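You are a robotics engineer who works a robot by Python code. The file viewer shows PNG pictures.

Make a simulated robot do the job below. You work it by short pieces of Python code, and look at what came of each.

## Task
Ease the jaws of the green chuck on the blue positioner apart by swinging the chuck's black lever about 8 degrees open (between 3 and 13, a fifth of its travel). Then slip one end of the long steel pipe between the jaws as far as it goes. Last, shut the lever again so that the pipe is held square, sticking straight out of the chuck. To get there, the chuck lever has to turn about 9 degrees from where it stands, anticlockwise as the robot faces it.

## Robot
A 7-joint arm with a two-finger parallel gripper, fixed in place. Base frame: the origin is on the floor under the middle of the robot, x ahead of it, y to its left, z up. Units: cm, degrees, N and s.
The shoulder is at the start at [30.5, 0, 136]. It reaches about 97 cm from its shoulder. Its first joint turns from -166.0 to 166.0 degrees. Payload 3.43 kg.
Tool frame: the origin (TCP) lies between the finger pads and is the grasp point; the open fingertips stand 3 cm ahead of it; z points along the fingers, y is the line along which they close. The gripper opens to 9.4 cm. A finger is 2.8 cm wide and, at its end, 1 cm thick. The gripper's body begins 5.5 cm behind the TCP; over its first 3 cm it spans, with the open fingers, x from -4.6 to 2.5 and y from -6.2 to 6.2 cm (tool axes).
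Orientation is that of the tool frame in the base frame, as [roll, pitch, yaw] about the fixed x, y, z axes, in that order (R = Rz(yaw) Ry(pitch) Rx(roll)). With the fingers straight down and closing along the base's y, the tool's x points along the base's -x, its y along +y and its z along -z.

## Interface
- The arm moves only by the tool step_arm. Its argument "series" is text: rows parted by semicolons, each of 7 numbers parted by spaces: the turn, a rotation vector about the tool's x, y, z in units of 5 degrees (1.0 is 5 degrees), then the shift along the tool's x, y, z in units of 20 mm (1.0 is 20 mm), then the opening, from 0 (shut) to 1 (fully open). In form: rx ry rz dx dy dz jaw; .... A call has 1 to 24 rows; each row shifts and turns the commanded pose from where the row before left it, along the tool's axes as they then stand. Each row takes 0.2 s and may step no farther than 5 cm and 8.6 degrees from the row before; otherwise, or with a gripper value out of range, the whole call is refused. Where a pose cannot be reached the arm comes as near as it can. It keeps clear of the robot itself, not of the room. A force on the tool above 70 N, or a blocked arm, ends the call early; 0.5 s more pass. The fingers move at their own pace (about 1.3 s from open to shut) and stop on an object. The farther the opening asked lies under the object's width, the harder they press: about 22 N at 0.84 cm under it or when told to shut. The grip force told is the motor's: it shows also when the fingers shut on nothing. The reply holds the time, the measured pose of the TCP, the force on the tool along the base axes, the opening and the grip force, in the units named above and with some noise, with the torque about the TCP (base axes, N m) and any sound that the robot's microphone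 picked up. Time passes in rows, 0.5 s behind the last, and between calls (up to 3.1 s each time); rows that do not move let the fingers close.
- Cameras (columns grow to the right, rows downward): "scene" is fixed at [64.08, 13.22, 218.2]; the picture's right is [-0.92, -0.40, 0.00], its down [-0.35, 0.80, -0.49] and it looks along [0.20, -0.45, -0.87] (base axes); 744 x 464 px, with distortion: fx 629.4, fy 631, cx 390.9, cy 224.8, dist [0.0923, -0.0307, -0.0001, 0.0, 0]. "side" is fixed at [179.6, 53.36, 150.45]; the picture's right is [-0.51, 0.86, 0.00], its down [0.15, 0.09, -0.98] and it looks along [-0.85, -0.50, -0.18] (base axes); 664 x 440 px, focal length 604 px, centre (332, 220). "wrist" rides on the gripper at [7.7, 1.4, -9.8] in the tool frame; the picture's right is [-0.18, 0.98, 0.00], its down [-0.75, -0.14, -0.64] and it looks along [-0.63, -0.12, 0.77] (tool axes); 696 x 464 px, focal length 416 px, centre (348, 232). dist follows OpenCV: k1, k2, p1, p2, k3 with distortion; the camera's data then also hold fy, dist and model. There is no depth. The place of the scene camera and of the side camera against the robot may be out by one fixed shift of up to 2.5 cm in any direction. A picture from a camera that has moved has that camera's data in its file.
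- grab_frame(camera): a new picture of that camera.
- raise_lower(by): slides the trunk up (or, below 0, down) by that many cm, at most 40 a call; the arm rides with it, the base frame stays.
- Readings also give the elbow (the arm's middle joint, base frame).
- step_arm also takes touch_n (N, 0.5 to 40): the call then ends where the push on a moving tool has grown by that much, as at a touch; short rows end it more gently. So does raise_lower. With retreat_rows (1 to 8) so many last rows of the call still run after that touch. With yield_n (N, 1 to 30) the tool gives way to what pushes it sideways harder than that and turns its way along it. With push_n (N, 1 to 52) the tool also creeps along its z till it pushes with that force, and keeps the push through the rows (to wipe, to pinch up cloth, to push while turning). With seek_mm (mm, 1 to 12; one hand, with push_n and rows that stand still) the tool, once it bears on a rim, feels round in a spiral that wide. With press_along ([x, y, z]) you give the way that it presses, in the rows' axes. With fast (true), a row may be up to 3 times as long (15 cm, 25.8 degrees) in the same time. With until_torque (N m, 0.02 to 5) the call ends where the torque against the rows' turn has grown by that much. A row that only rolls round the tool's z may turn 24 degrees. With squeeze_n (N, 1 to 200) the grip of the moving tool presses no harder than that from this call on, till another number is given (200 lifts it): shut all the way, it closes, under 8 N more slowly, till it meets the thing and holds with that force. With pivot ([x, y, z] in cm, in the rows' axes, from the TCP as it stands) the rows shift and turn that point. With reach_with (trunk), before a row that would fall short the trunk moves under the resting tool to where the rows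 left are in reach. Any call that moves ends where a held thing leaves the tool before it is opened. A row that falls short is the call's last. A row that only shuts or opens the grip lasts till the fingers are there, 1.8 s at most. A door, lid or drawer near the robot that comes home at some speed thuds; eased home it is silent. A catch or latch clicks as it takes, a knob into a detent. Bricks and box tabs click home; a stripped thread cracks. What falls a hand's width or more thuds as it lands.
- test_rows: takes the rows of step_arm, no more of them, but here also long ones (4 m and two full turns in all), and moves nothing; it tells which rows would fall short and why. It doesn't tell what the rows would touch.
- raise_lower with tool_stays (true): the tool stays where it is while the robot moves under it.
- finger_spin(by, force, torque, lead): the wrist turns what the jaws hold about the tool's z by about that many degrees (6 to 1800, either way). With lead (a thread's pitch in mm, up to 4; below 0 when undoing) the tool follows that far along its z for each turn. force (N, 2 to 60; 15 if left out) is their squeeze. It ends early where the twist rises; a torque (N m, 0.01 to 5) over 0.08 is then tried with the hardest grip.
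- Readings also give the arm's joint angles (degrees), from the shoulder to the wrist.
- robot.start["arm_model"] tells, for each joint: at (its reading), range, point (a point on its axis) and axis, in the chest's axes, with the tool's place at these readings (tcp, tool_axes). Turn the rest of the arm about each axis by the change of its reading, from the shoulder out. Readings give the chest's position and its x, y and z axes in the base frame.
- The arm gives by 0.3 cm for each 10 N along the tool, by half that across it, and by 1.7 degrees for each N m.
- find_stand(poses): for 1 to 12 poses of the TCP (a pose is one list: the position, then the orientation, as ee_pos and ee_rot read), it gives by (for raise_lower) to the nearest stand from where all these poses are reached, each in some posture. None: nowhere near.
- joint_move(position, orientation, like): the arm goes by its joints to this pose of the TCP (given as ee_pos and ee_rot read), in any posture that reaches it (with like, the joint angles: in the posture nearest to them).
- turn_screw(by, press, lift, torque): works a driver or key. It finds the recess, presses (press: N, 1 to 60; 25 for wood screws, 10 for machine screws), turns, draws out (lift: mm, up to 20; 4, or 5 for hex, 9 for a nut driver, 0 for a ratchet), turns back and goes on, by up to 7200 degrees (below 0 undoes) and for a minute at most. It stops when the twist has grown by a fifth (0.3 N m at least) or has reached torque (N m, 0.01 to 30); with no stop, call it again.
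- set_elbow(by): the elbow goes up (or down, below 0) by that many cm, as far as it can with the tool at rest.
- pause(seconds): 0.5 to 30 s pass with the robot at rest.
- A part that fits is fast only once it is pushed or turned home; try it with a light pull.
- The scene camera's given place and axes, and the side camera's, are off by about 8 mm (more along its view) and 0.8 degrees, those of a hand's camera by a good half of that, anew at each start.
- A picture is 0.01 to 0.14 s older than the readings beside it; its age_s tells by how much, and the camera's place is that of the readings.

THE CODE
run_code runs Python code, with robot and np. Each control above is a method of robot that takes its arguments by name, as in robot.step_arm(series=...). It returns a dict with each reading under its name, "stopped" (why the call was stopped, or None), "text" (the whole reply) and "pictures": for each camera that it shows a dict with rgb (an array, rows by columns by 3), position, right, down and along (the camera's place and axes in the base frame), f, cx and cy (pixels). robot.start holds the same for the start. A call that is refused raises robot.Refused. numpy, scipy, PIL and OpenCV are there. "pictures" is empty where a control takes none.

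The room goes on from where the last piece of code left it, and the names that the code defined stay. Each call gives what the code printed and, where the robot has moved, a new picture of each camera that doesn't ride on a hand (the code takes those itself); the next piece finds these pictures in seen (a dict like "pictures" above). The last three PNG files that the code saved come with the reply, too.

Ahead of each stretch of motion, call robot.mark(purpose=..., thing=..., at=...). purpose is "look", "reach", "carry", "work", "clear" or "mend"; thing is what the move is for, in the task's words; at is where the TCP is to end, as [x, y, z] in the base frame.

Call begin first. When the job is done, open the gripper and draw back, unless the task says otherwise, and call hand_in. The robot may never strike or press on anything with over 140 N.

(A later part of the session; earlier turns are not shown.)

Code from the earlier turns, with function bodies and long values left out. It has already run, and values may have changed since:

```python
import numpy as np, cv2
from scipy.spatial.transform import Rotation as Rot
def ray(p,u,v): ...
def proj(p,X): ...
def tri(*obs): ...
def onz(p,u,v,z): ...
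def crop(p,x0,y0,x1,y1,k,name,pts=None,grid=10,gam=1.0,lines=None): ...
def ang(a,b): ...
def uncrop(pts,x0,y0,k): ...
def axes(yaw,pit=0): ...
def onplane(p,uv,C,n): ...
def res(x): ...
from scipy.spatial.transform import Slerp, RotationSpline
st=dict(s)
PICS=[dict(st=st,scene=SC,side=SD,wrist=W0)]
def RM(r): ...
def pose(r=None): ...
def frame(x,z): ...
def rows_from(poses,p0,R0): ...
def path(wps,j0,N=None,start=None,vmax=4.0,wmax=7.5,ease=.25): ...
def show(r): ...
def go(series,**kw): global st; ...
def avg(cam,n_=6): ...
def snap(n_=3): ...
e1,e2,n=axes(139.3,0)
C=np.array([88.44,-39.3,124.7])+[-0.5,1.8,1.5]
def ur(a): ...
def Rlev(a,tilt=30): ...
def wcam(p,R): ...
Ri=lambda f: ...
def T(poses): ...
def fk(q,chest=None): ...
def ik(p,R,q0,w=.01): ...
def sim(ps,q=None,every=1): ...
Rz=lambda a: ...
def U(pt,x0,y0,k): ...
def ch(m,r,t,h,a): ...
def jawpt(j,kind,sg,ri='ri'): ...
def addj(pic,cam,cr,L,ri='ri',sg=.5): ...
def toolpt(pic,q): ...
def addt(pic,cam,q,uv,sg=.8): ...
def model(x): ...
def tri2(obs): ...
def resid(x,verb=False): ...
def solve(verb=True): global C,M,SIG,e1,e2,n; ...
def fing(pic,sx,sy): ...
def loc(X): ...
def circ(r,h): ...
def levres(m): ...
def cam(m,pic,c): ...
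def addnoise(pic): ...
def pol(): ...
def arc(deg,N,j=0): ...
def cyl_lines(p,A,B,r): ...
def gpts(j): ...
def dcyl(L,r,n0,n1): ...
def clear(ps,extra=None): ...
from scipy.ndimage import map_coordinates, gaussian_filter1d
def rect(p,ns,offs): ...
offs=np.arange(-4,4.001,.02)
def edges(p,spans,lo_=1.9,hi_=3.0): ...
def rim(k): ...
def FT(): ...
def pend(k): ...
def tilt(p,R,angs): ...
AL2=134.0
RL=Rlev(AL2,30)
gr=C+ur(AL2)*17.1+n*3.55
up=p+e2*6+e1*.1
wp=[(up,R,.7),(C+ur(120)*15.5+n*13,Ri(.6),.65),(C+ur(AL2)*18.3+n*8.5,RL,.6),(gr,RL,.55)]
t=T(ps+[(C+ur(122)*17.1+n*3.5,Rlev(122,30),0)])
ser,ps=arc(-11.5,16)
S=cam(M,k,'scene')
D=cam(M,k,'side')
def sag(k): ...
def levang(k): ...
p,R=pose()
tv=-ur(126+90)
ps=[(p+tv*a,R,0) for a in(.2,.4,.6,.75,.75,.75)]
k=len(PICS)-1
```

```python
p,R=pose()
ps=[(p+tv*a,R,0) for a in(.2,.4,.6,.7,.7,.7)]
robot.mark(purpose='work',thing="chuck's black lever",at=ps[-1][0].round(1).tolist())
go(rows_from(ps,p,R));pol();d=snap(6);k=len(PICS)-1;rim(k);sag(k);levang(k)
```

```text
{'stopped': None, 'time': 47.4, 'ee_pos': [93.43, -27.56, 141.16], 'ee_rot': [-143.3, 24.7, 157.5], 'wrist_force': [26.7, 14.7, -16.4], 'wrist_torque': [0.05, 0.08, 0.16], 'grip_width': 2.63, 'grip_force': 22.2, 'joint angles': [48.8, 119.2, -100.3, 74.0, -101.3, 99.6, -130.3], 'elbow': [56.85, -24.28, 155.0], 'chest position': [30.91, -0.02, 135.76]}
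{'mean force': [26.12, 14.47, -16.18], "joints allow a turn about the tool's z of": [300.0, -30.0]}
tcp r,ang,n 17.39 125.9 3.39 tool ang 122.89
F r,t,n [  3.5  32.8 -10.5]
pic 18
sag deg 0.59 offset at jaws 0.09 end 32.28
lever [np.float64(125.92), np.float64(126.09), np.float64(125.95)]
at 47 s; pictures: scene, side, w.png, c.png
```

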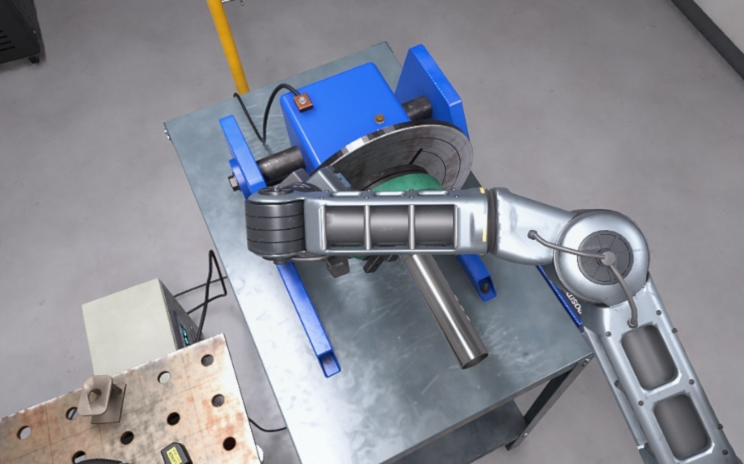

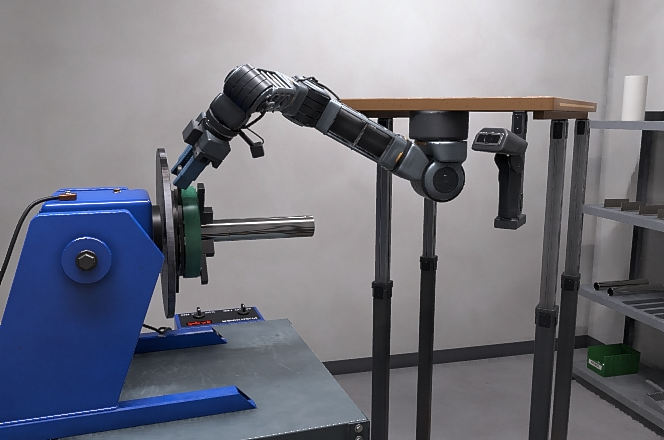

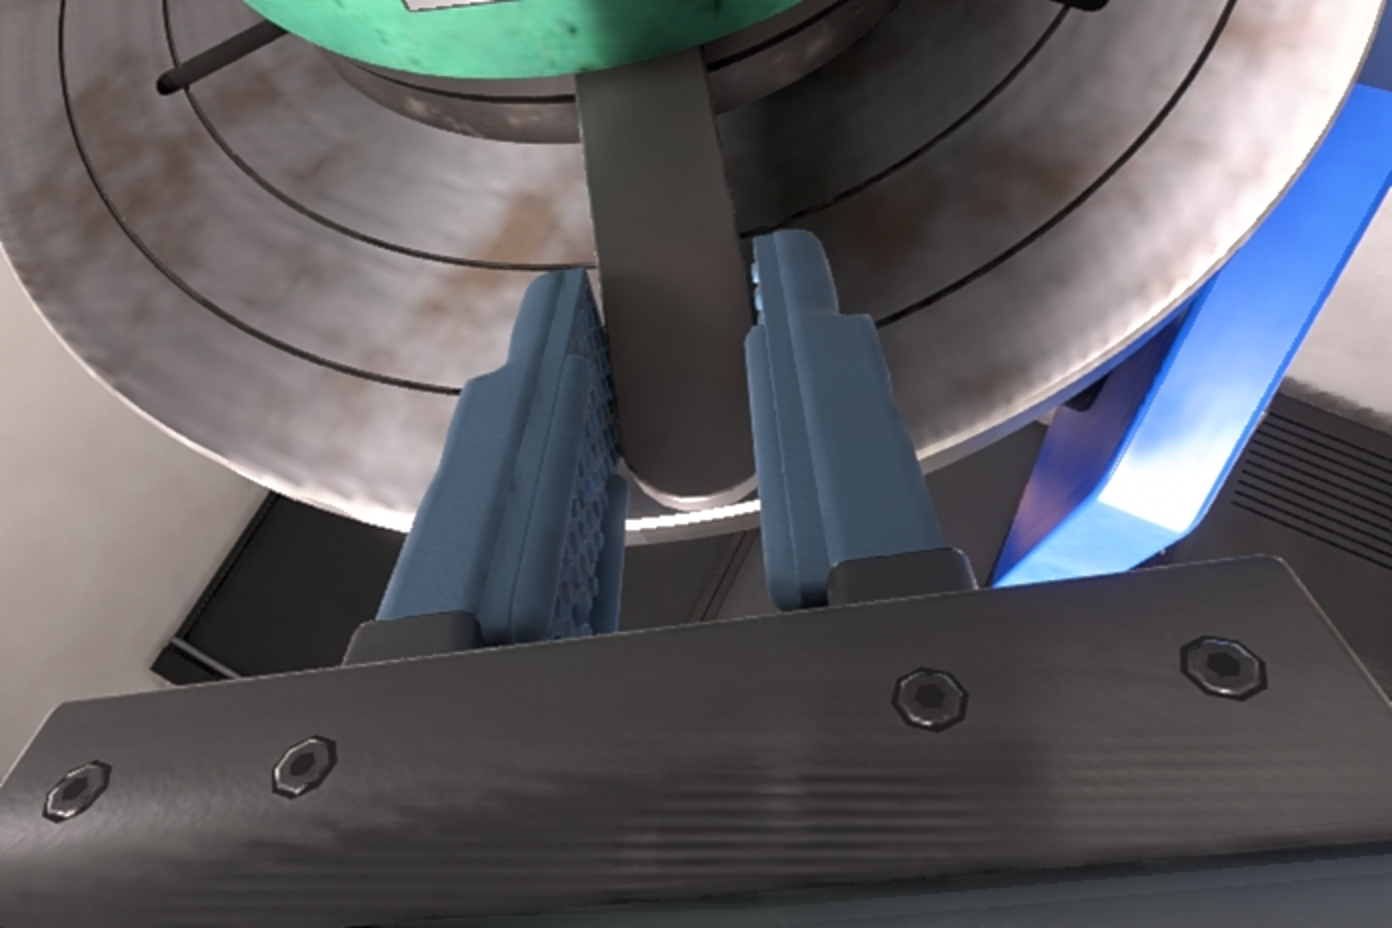

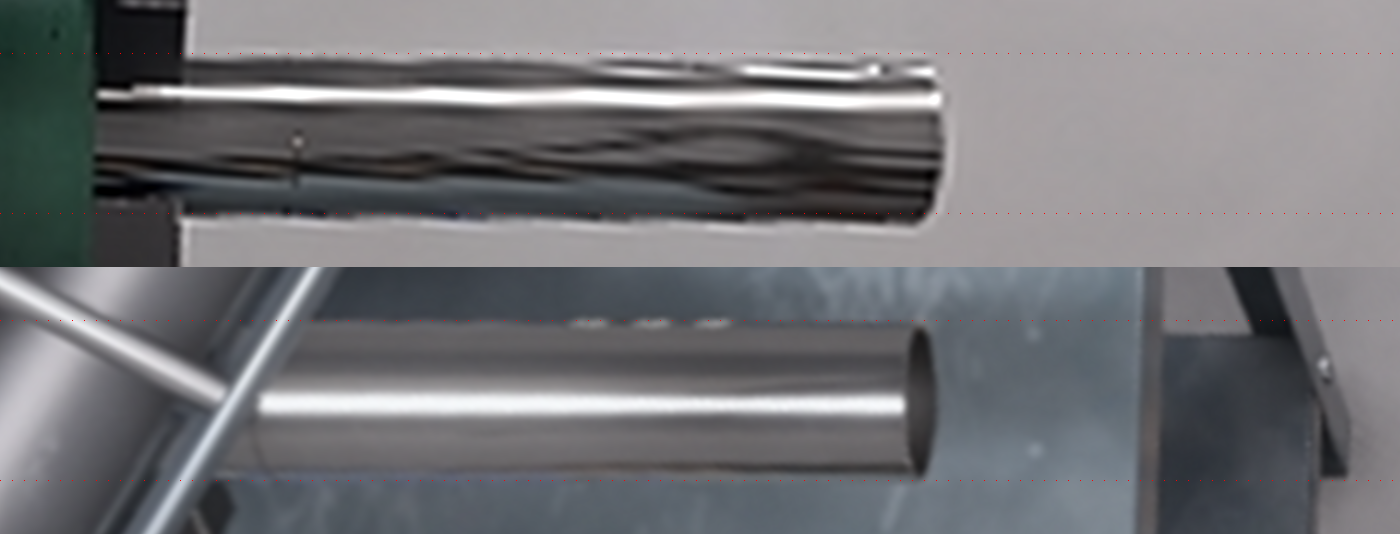

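```python
p,R=pose()
ps=[(p+tv*a-n*a*.3,R,0) for a in(.2,.4,.5,.5,.5)]
robot.mark(purpose='work',thing="chuck's black lever",at=ps[-1][0].round(1).tolist())
go(rows_from(ps,p,R));pol();d=snap(6);k=len(PICS)-1;rim(k);sag(k);levang(k);print(st['text'])
```

```text
{'stopped': None, 'time': 48.5, 'ee_pos': [93.29, -27.63, 141.17], 'ee_rot': [-143.6, 24.4, 157.9], 'wrist_force': [26.7, 22.8, -25.1], 'wrist_torque': [0.13, 0.08, 0.25], 'grip_width': 2.62, 'grip_force': 21.6, 'joint angles': [49.2, 119.3, -100.1, 74.1, -101.1, 99.3, -130.8], 'elbow': [56.7, -24.41, 154.99], 'chest position': [30.99, 0.02, 135.79]}
{'mean force': [27.24, 22.31, -25.12], "joints allow a turn about the tool's z of": [310.0, -20.0]}
tcp r,ang,n 17.32 125.49 3.45 tool ang 122.72
F r,t,n [-0.3 42.9 -5.1]
pic 19
sag deg 0.09 offset at jaws 0.11 end 32.28
lever [np.float64(125.52), np.float64(125.64), np.float64(125.55)]
time: 48.5
ee_pos: [93.29, -27.63, 141.17]
ee_rot: [-143.6, 24.4, 157.9]
wrist_force: [26.7, 22.8, -25.1]
mean force: [27.24, 22.31, -25.12]
wrist_torque: [0.13, 0.08, 0.25]
grip_width: 2.62
grip_force: 21.6
joint angles: [49.2, 119.3, -100.1, 74.1, -101.1, 99.3, -130.8]
elbow: [56.7, -24.41, 154.99]
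joints allow a turn about the tool's z of: [310.0, -20.0]
trunk travel left (down, up): [-47.5, 1.5]
chest position: [30.99, 0.02, 135.79]
chest axes: [[1.0, 0.0002, -0.0036], [-0.0002, 1.0, -0.0009], [0.0036, 0.0009, 1.0]]
at 49 s; pictures: scene, side, w.png, c.png
```

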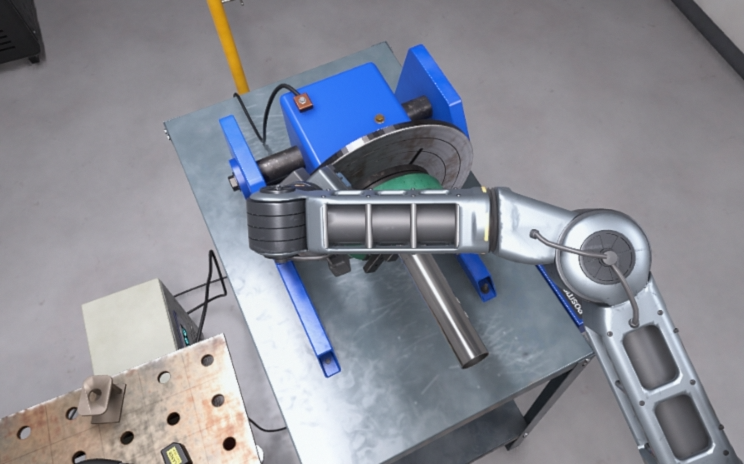

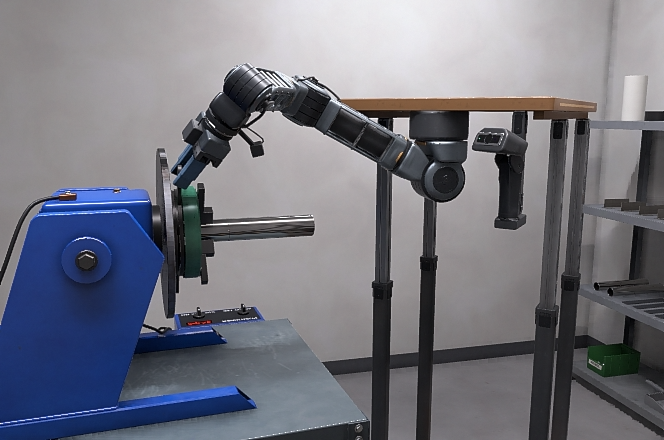

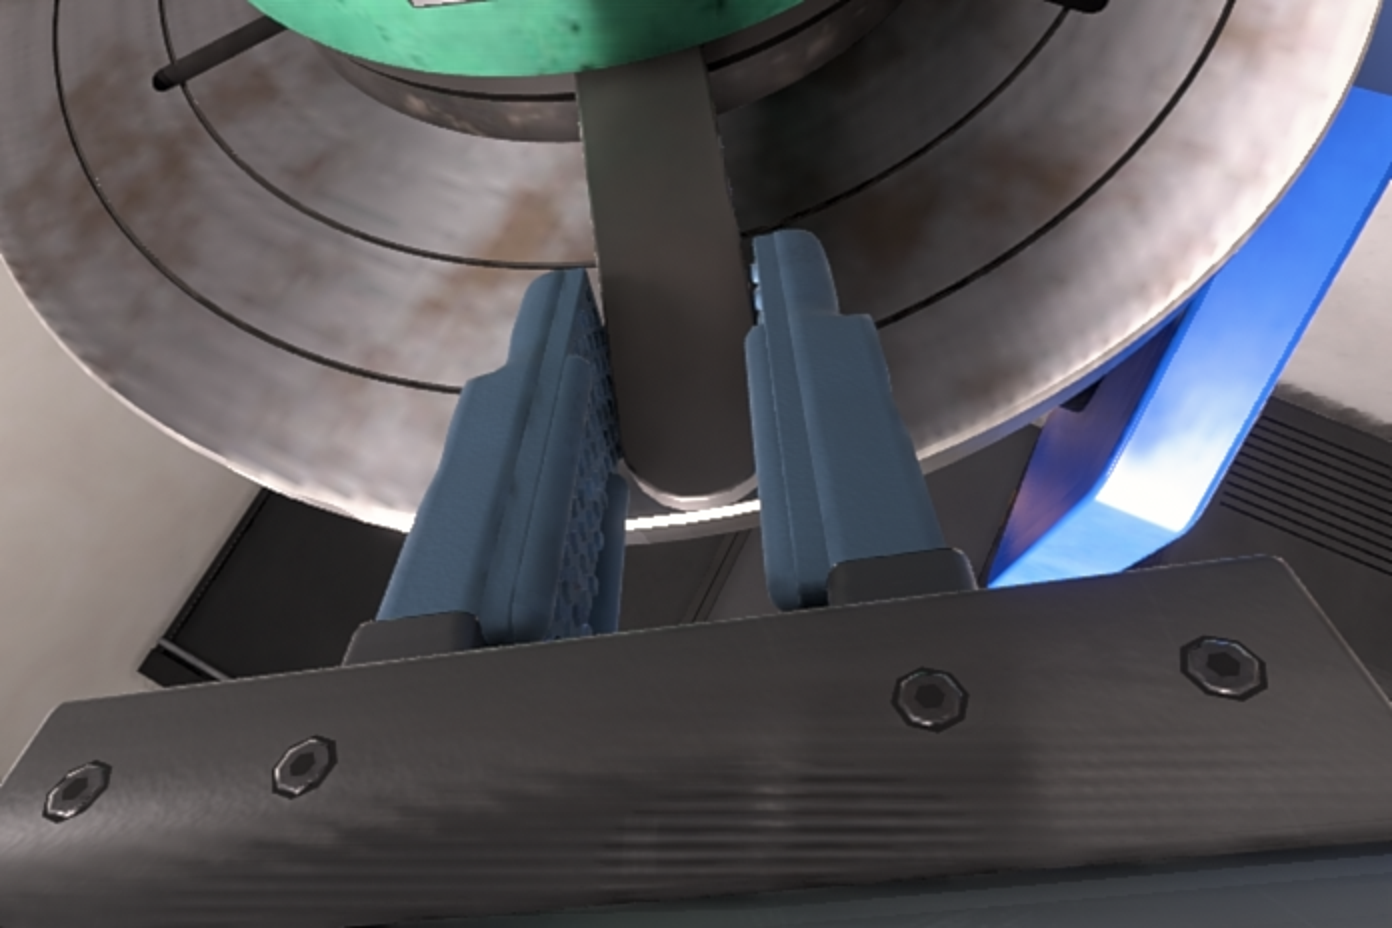

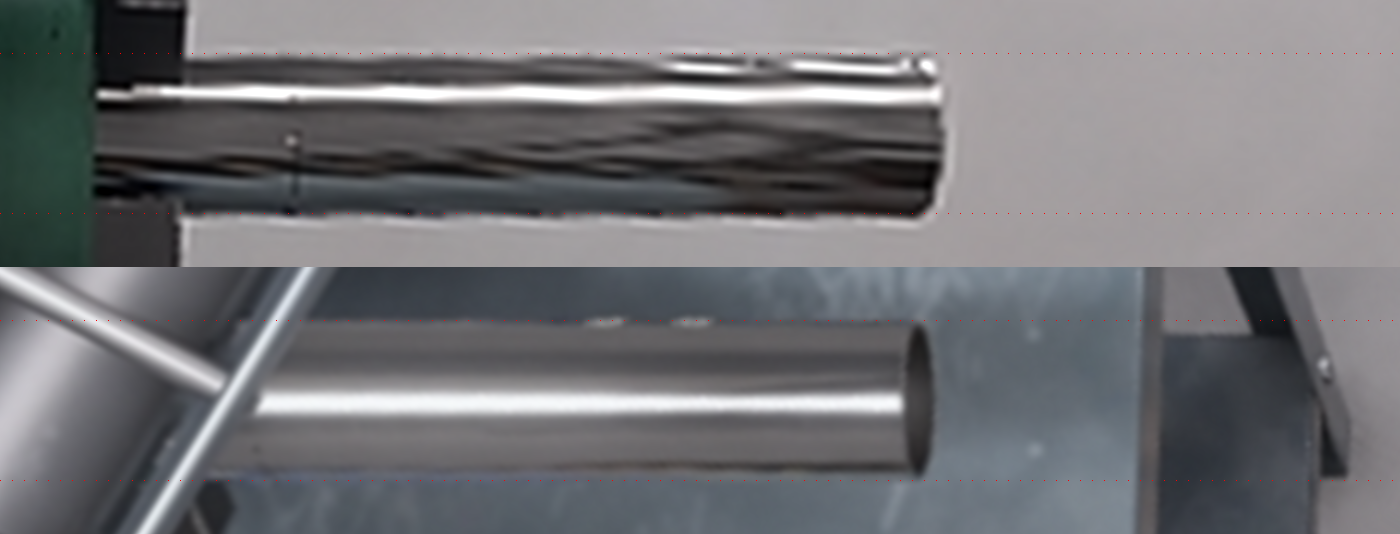

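```python
p,R=pose()
ps=[(p-tv*a,R,j) for a,j in((.1,.45),(.35,.55),(.7,.62),(1.1,.62))]
fin=C+ur(125)*21+n*12
robot.mark(purpose='clear',thing="chuck's black lever",at=fin.round(1).tolist())
go(rows_from(ps,p,R));pol();d=snap(6);k=len(PICS)-1;rim(k);sag(k);levang(k)
```

```text
{'stopped': None, 'time': 49.8, 'ee_pos': [93.03, -28.03, 141.38], 'ee_rot': [-143.0, 24.9, 156.6], 'wrist_force': [0.4, -0.3, -0.2], 'wrist_torque': [-0.04, 0.03, -0.01], 'grip_width': 5.81, 'grip_force': 0.0, 'joint angles': [48.6, 119.1, -100.6, 73.4, -101.5, 100.1, -130.0], 'elbow': [56.95, -24.3, 154.9], 'chest position': [30.69, -0.05, 135.8]}
{"joints allow a turn about the tool's z of": [300.0, -40.0]}
tcp r,ang,n 17.22 123.8 3.38 tool ang 123.08
F r,t,n [-0.1  0.1 -0.5]
pic 20
sag deg 0.1 offset at jaws 0.1 end 32.28
lever [np.float64(125.97), np.float64(126.19), np.float64(126.2)]
at 50 s; pictures: scene, side, w.png, c.png
```

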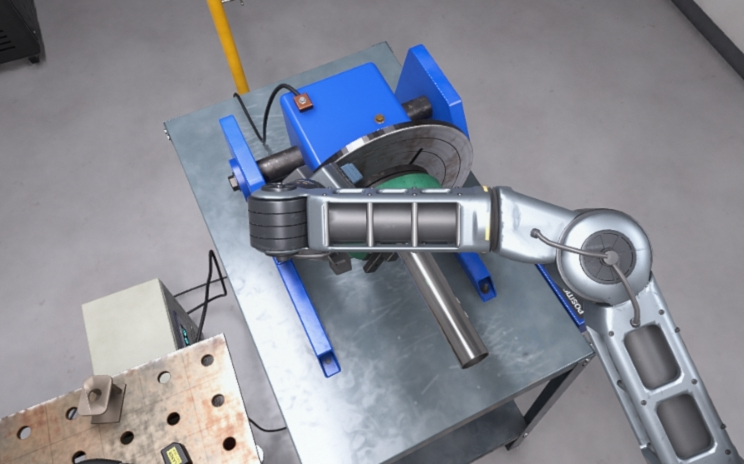

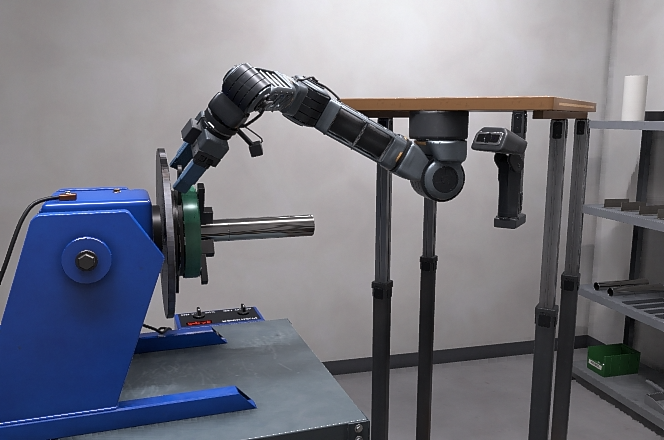

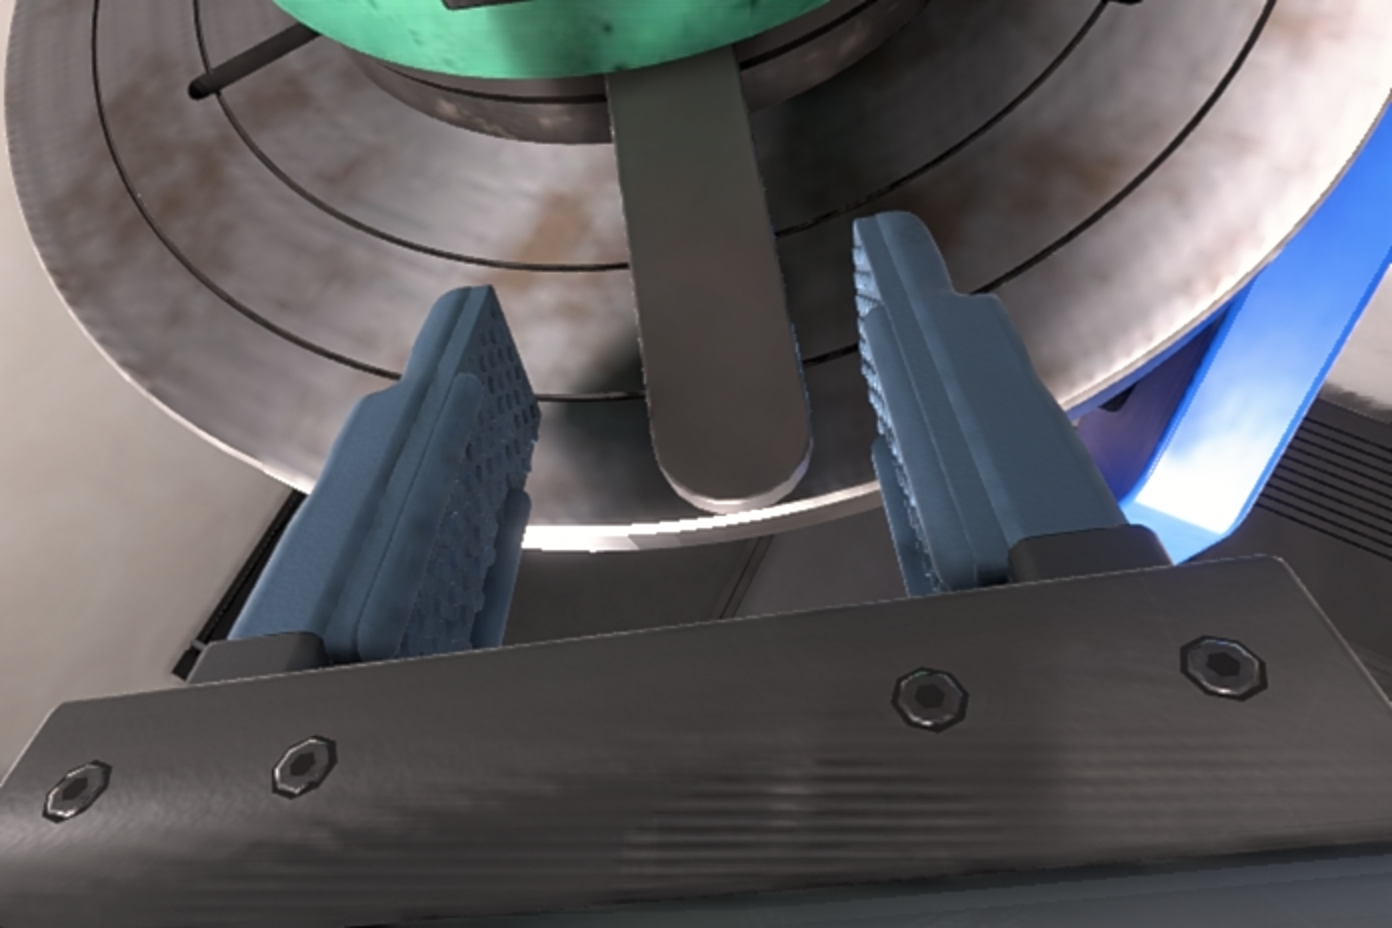

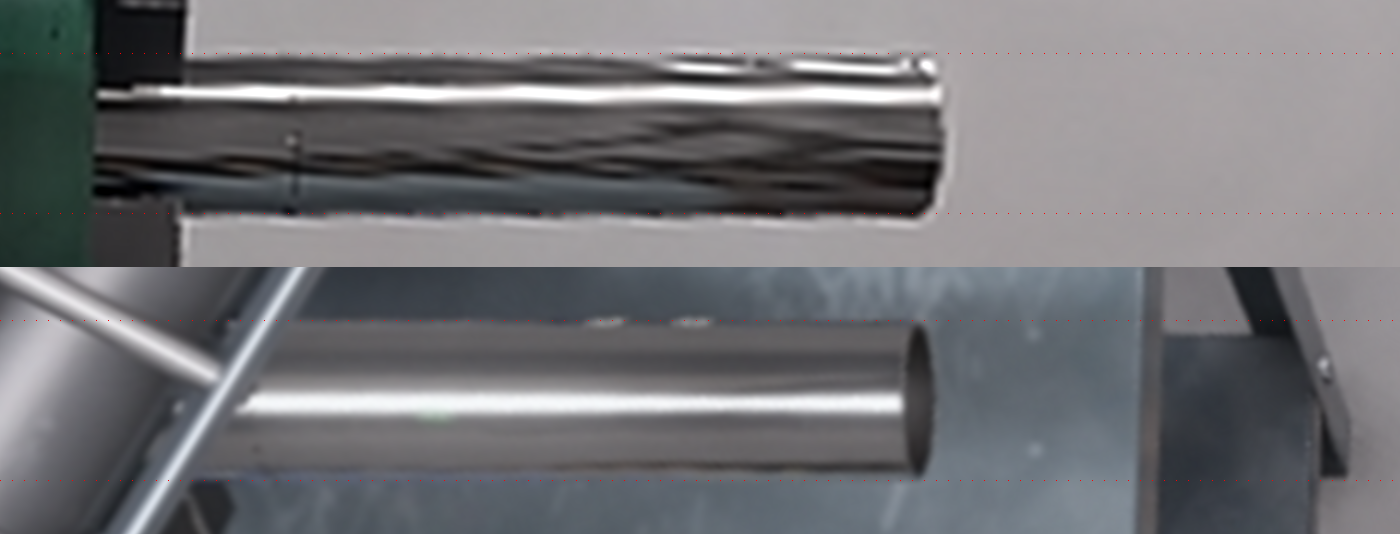

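```python
p,R=pose();sl=Slerp([0,1],Rot.from_matrix([R,pose(PICS[1]['st'])[1]]))
fin=C+ur(124)*20.5+n*18
ser,ps=path([(fin,Ri(.6),1.0)],.62,vmax=3.5);t=T(ps);print(t,clear(ps))
if t.startswith('every'):
    robot.mark(purpose='clear',thing="chuck's black lever",at=fin.round(1).tolist())
    go(ser);d=snap(6);k=len(PICS)-1;rim(k);sag(k);levang(k)
    edges(cam(M,k,'scene'),[(10,13),(13,16),(26,30)])
```

```text
every row is in reach [0.1, 3.6, 5.8, 8.5, 10.1]
{'stopped': "stopped in row 5: the arm was blocked (upper arm on the robot's body); the commanded pose is now the measured one", 'time': 51.1, 'ee_pos': [86.61, -20.41, 142.95], 'ee_rot': [-149.2, 22.8, 155.3], 'wrist_force': [0.4, 1.1, -0.6], 'wrist_torque': [-0.03, 0.03, 0.01], 'grip_width': 9.38, 'grip_force': 0.1, 'joint angles': [54.9, 120.3, -88.2, 89.8, -94.4, 107.7, -119.2], 'elbow': [53.77, -26.04, 156.3], 'chest position': [30.69, -0.03, 135.83]}
{"joints allow a turn about the tool's z of": [290.0, -20.0], 'the upper arm leant on something, up to 40 N': '', 'hardest press of base, trunk or arm so far': '32 N', 'stops so far': 1, 'stopped in row 5': "the arm was blocked (upper arm on the robot's body); the commanded pose is now the measured one"}
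pic 21
sag deg 0.13 offset at jaws 0.09 end 32.26
lever [np.float64(126.12), np.float64(125.49), np.float64(125.55)]
(10, 13) [-2.76  1.9 ] mid -0.43 dia 4.66
(13, 16) [-2.52  2.54] mid 0.01 dia 5.06
(26, 30) [-2.42  2.14] mid -0.14 dia 4.56
w in e1,e2 -0.97 -0.24
at 51 s; hardest press of base, trunk or arm so far: 32 N; pictures: scene, side, w.png, c.png
```

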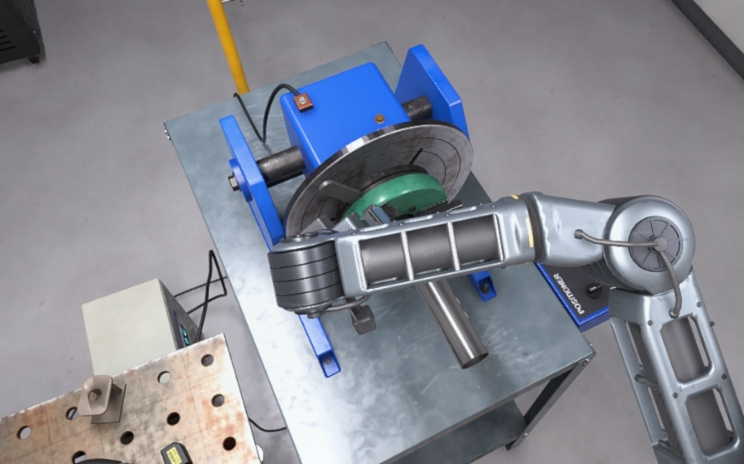

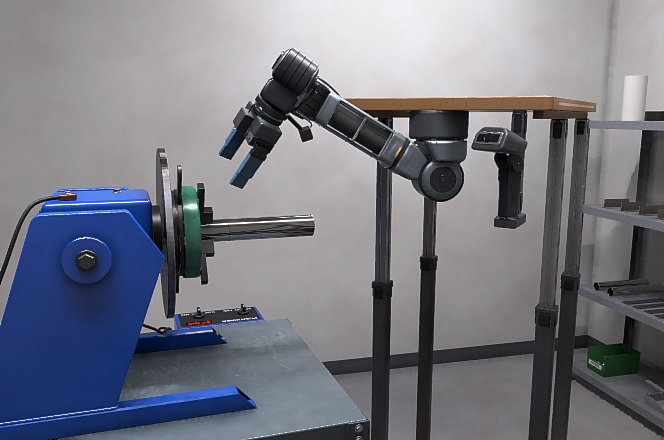

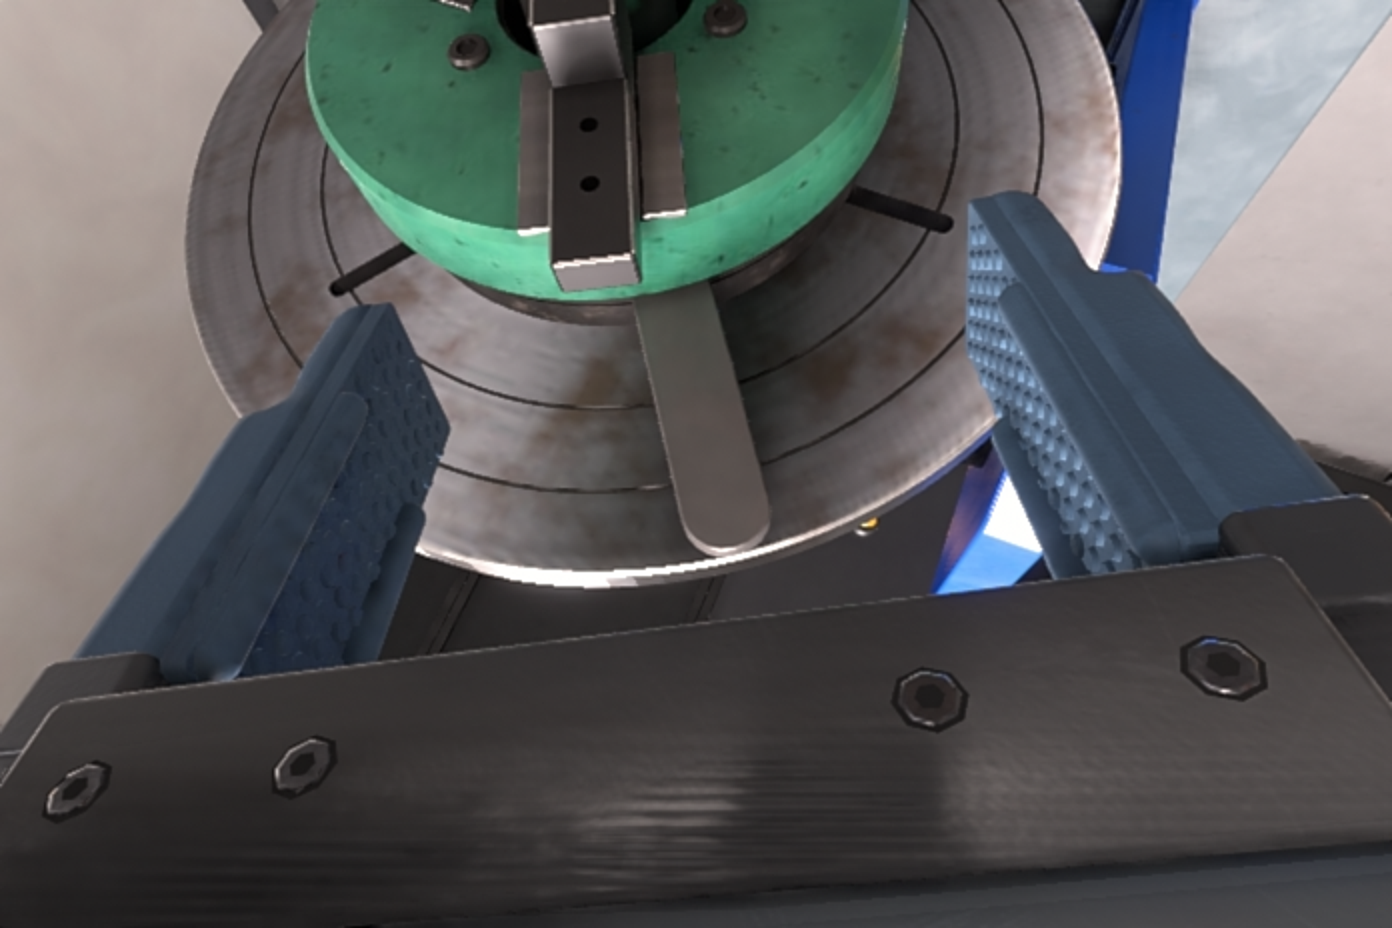

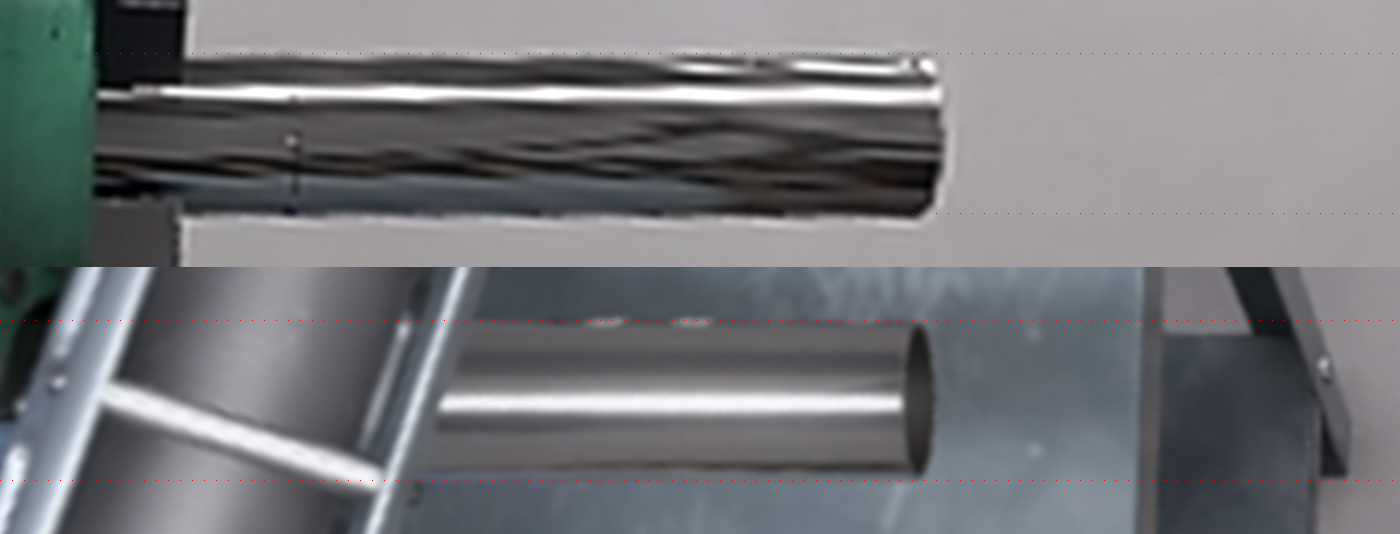

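```python
print(st['text'])
robot.mark(purpose='mend',thing="upper arm, clear of the robot's body",at=pose()[0].round(1).tolist())
st=robot.set_elbow(by=-2.5);print(st['text'])
d=snap(6);k=len(PICS)-1;rim(k);sag(k);levang(k);print(clear([(*pose(),1.0)]))
```

```text
time: 51.1
ee_pos: [86.61, -20.41, 142.95]
ee_rot: [-149.2, 22.8, 155.3]
wrist_force: [0.4, 1.1, -0.6]
wrist_torque: [-0.03, 0.03, 0.01]
grip_width: 9.38
grip_force: 0.1
joint angles: [54.9, 120.3, -88.2, 89.8, -94.4, 107.7, -119.2]
elbow: [53.77, -26.04, 156.3]
joints allow a turn about the tool's z of: [290.0, -20.0]
the upper arm leant on something, up to 40 N
trunk travel left (down, up): [-47.5, 1.5]
chest position: [30.69, -0.03, 135.83]
chest axes: [[1.0, 0.0, -0.0016], [0.0, 1.0, 0.0003], [0.0016, -0.0003, 1.0]]
hardest press of base, trunk or arm so far: 32 N
stops so far: 1
stopped in row 5: the arm was blocked (upper arm on the robot's body); the commanded pose is now the measured one
time: 52.0
ee_pos: [86.63, -20.42, 142.99]
ee_rot: [-149.2, 22.7, 155.3]
wrist_force: [0.0, 1.3, -0.1]
wrist_torque: [0.01, 0.03, 0.0]
grip_width: 9.38
grip_force: 0.2
joint angles: [54.5, 116.1, -83.5, 89.6, -98.9, 112.5, -119.9]
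elbow: [54.6, -27.24, 154.0]
the upper arm leant on something, up to 13 N
trunk travel left (down, up): [-47.5, 1.5]
chest position: [30.68, -0.04, 135.77]
chest axes: [[1.0, 0.0, -0.0016], [0.0, 1.0, 0.0004], [0.0016, -0.0004, 1.0]]
hardest press of base, trunk or arm so far: 32 N
stops so far: 1
pic 22
sag deg 0.1 offset at jaws 0.1 end 32.26
lever [np.float64(126.07), np.float64(125.44), np.float64(125.45)]
[6.3]
at 52 s; hardest press of base, trunk or arm so far: 32 N; pictures: scene, side, w.png, c.png
```

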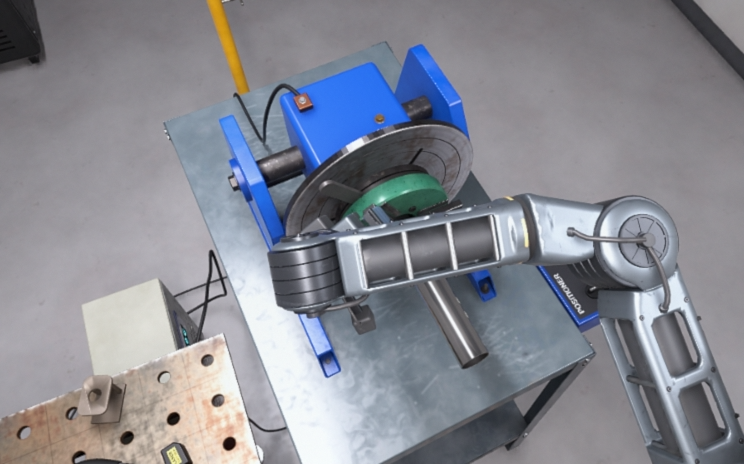

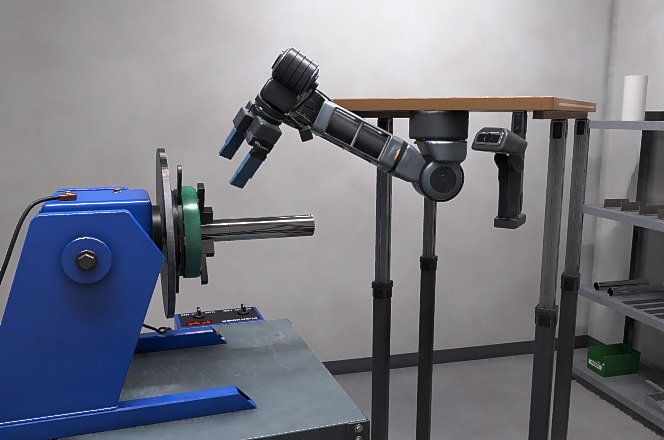

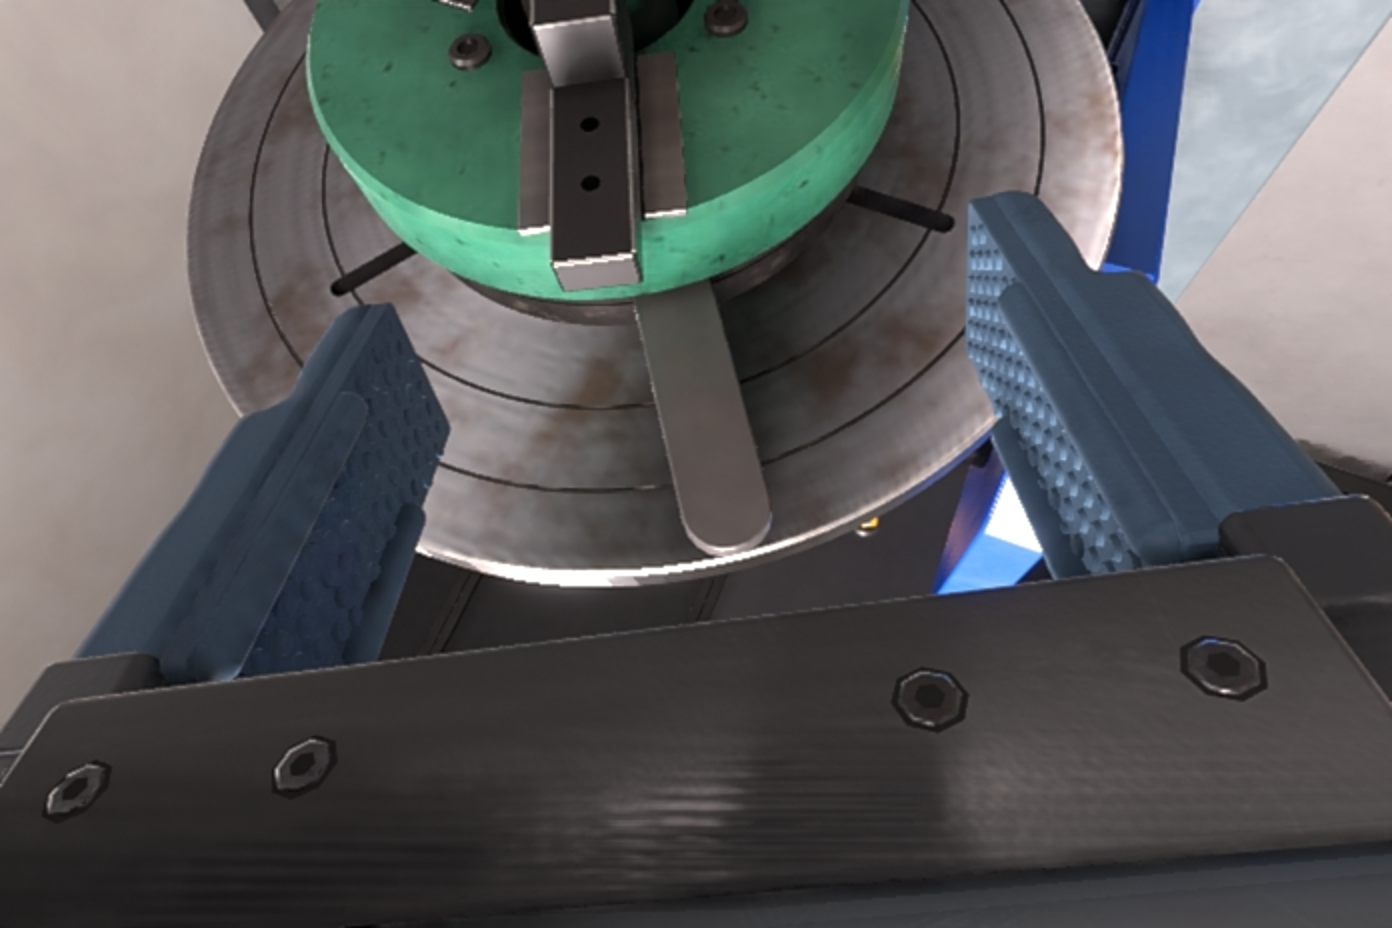

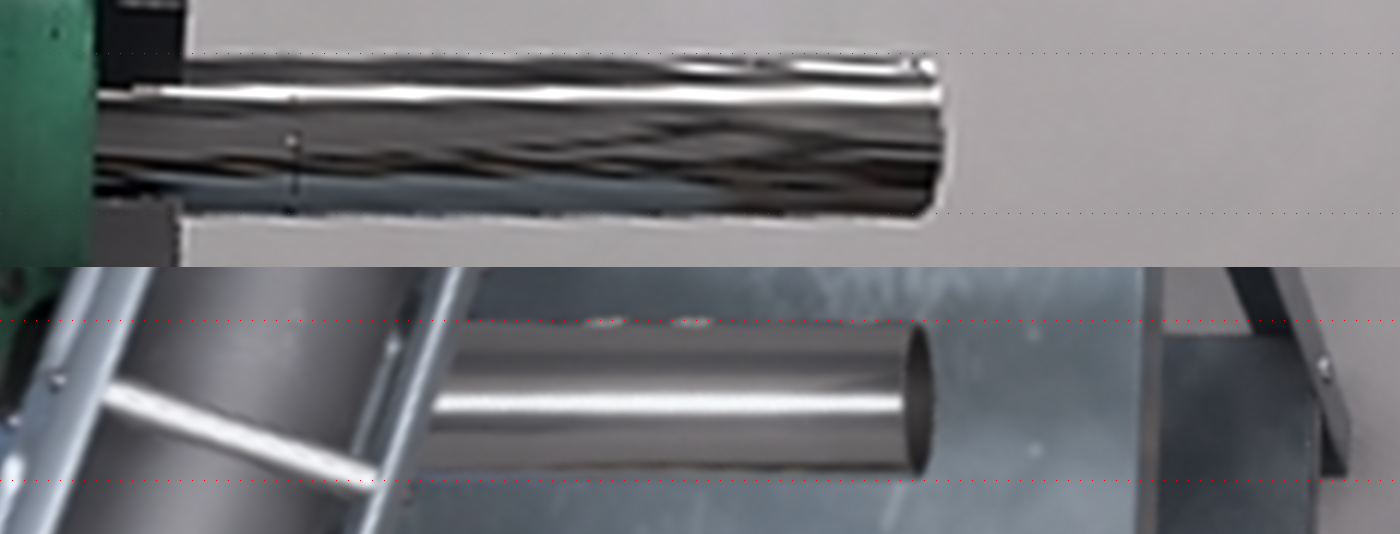

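```python
st=robot.pause(seconds=0.5);print(st['text'])
PICS.append(dict(st=st,**{c:avg(c,4) for c in('wrist','scene','side')}));k=len(PICS)-1;sag(k);levang(k)
```

```text
time: 52.5
ee_pos: [86.63, -20.42, 142.99]
ee_rot: [-149.2, 22.7, 155.3]
wrist_force: [0.0, -0.3, -0.5]
mean force: [-0.19, -0.23, 0.05]
wrist_torque: [-0.05, -0.01, -0.01]
grip_width: 9.38
grip_force: 0.1
joint angles: [54.4, 116.1, -83.6, 89.5, -98.8, 112.5, -119.9]
elbow: [54.6, -27.24, 154.0]
trunk travel left (down, up): [-47.5, 1.5]
chest position: [30.69, -0.04, 135.77]
chest axes: [[1.0, 0.0, -0.0016], [0.0, 1.0, 0.0004], [0.0016, -0.0004, 1.0]]
hardest press of base, trunk or arm so far: 32 N
stops so far: 1
sag deg 0.13 offset at jaws 0.1 end 32.26
lever [np.float64(126.02), np.float64(125.49), np.float64(125.55)]
at 53 s; hardest press of base, trunk or arm so far: 32 N; pictures: scene, side
```

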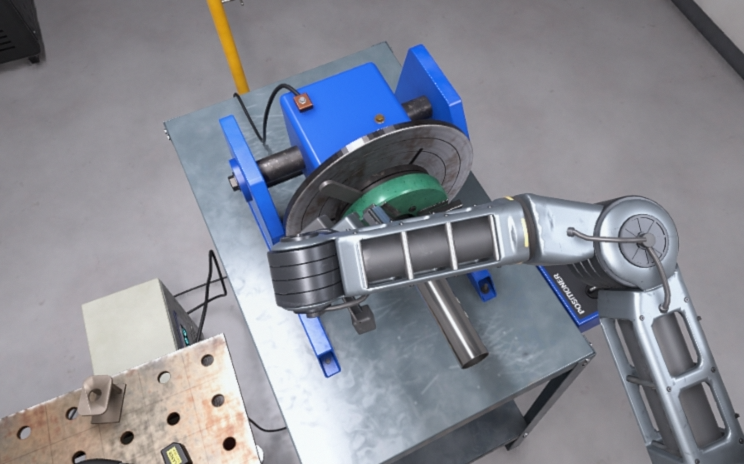

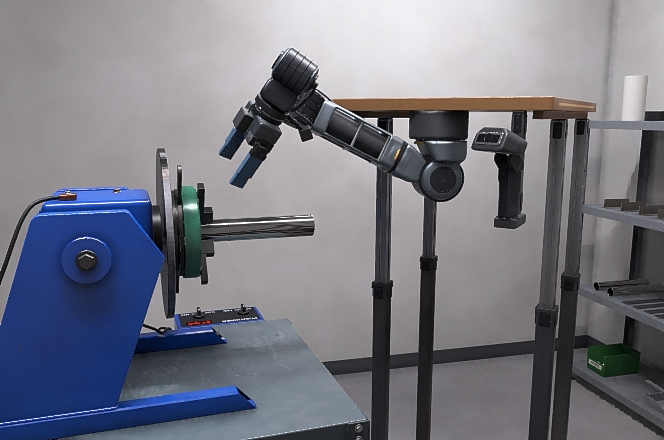

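Request:
hand_in()

```text
Handed in.
```

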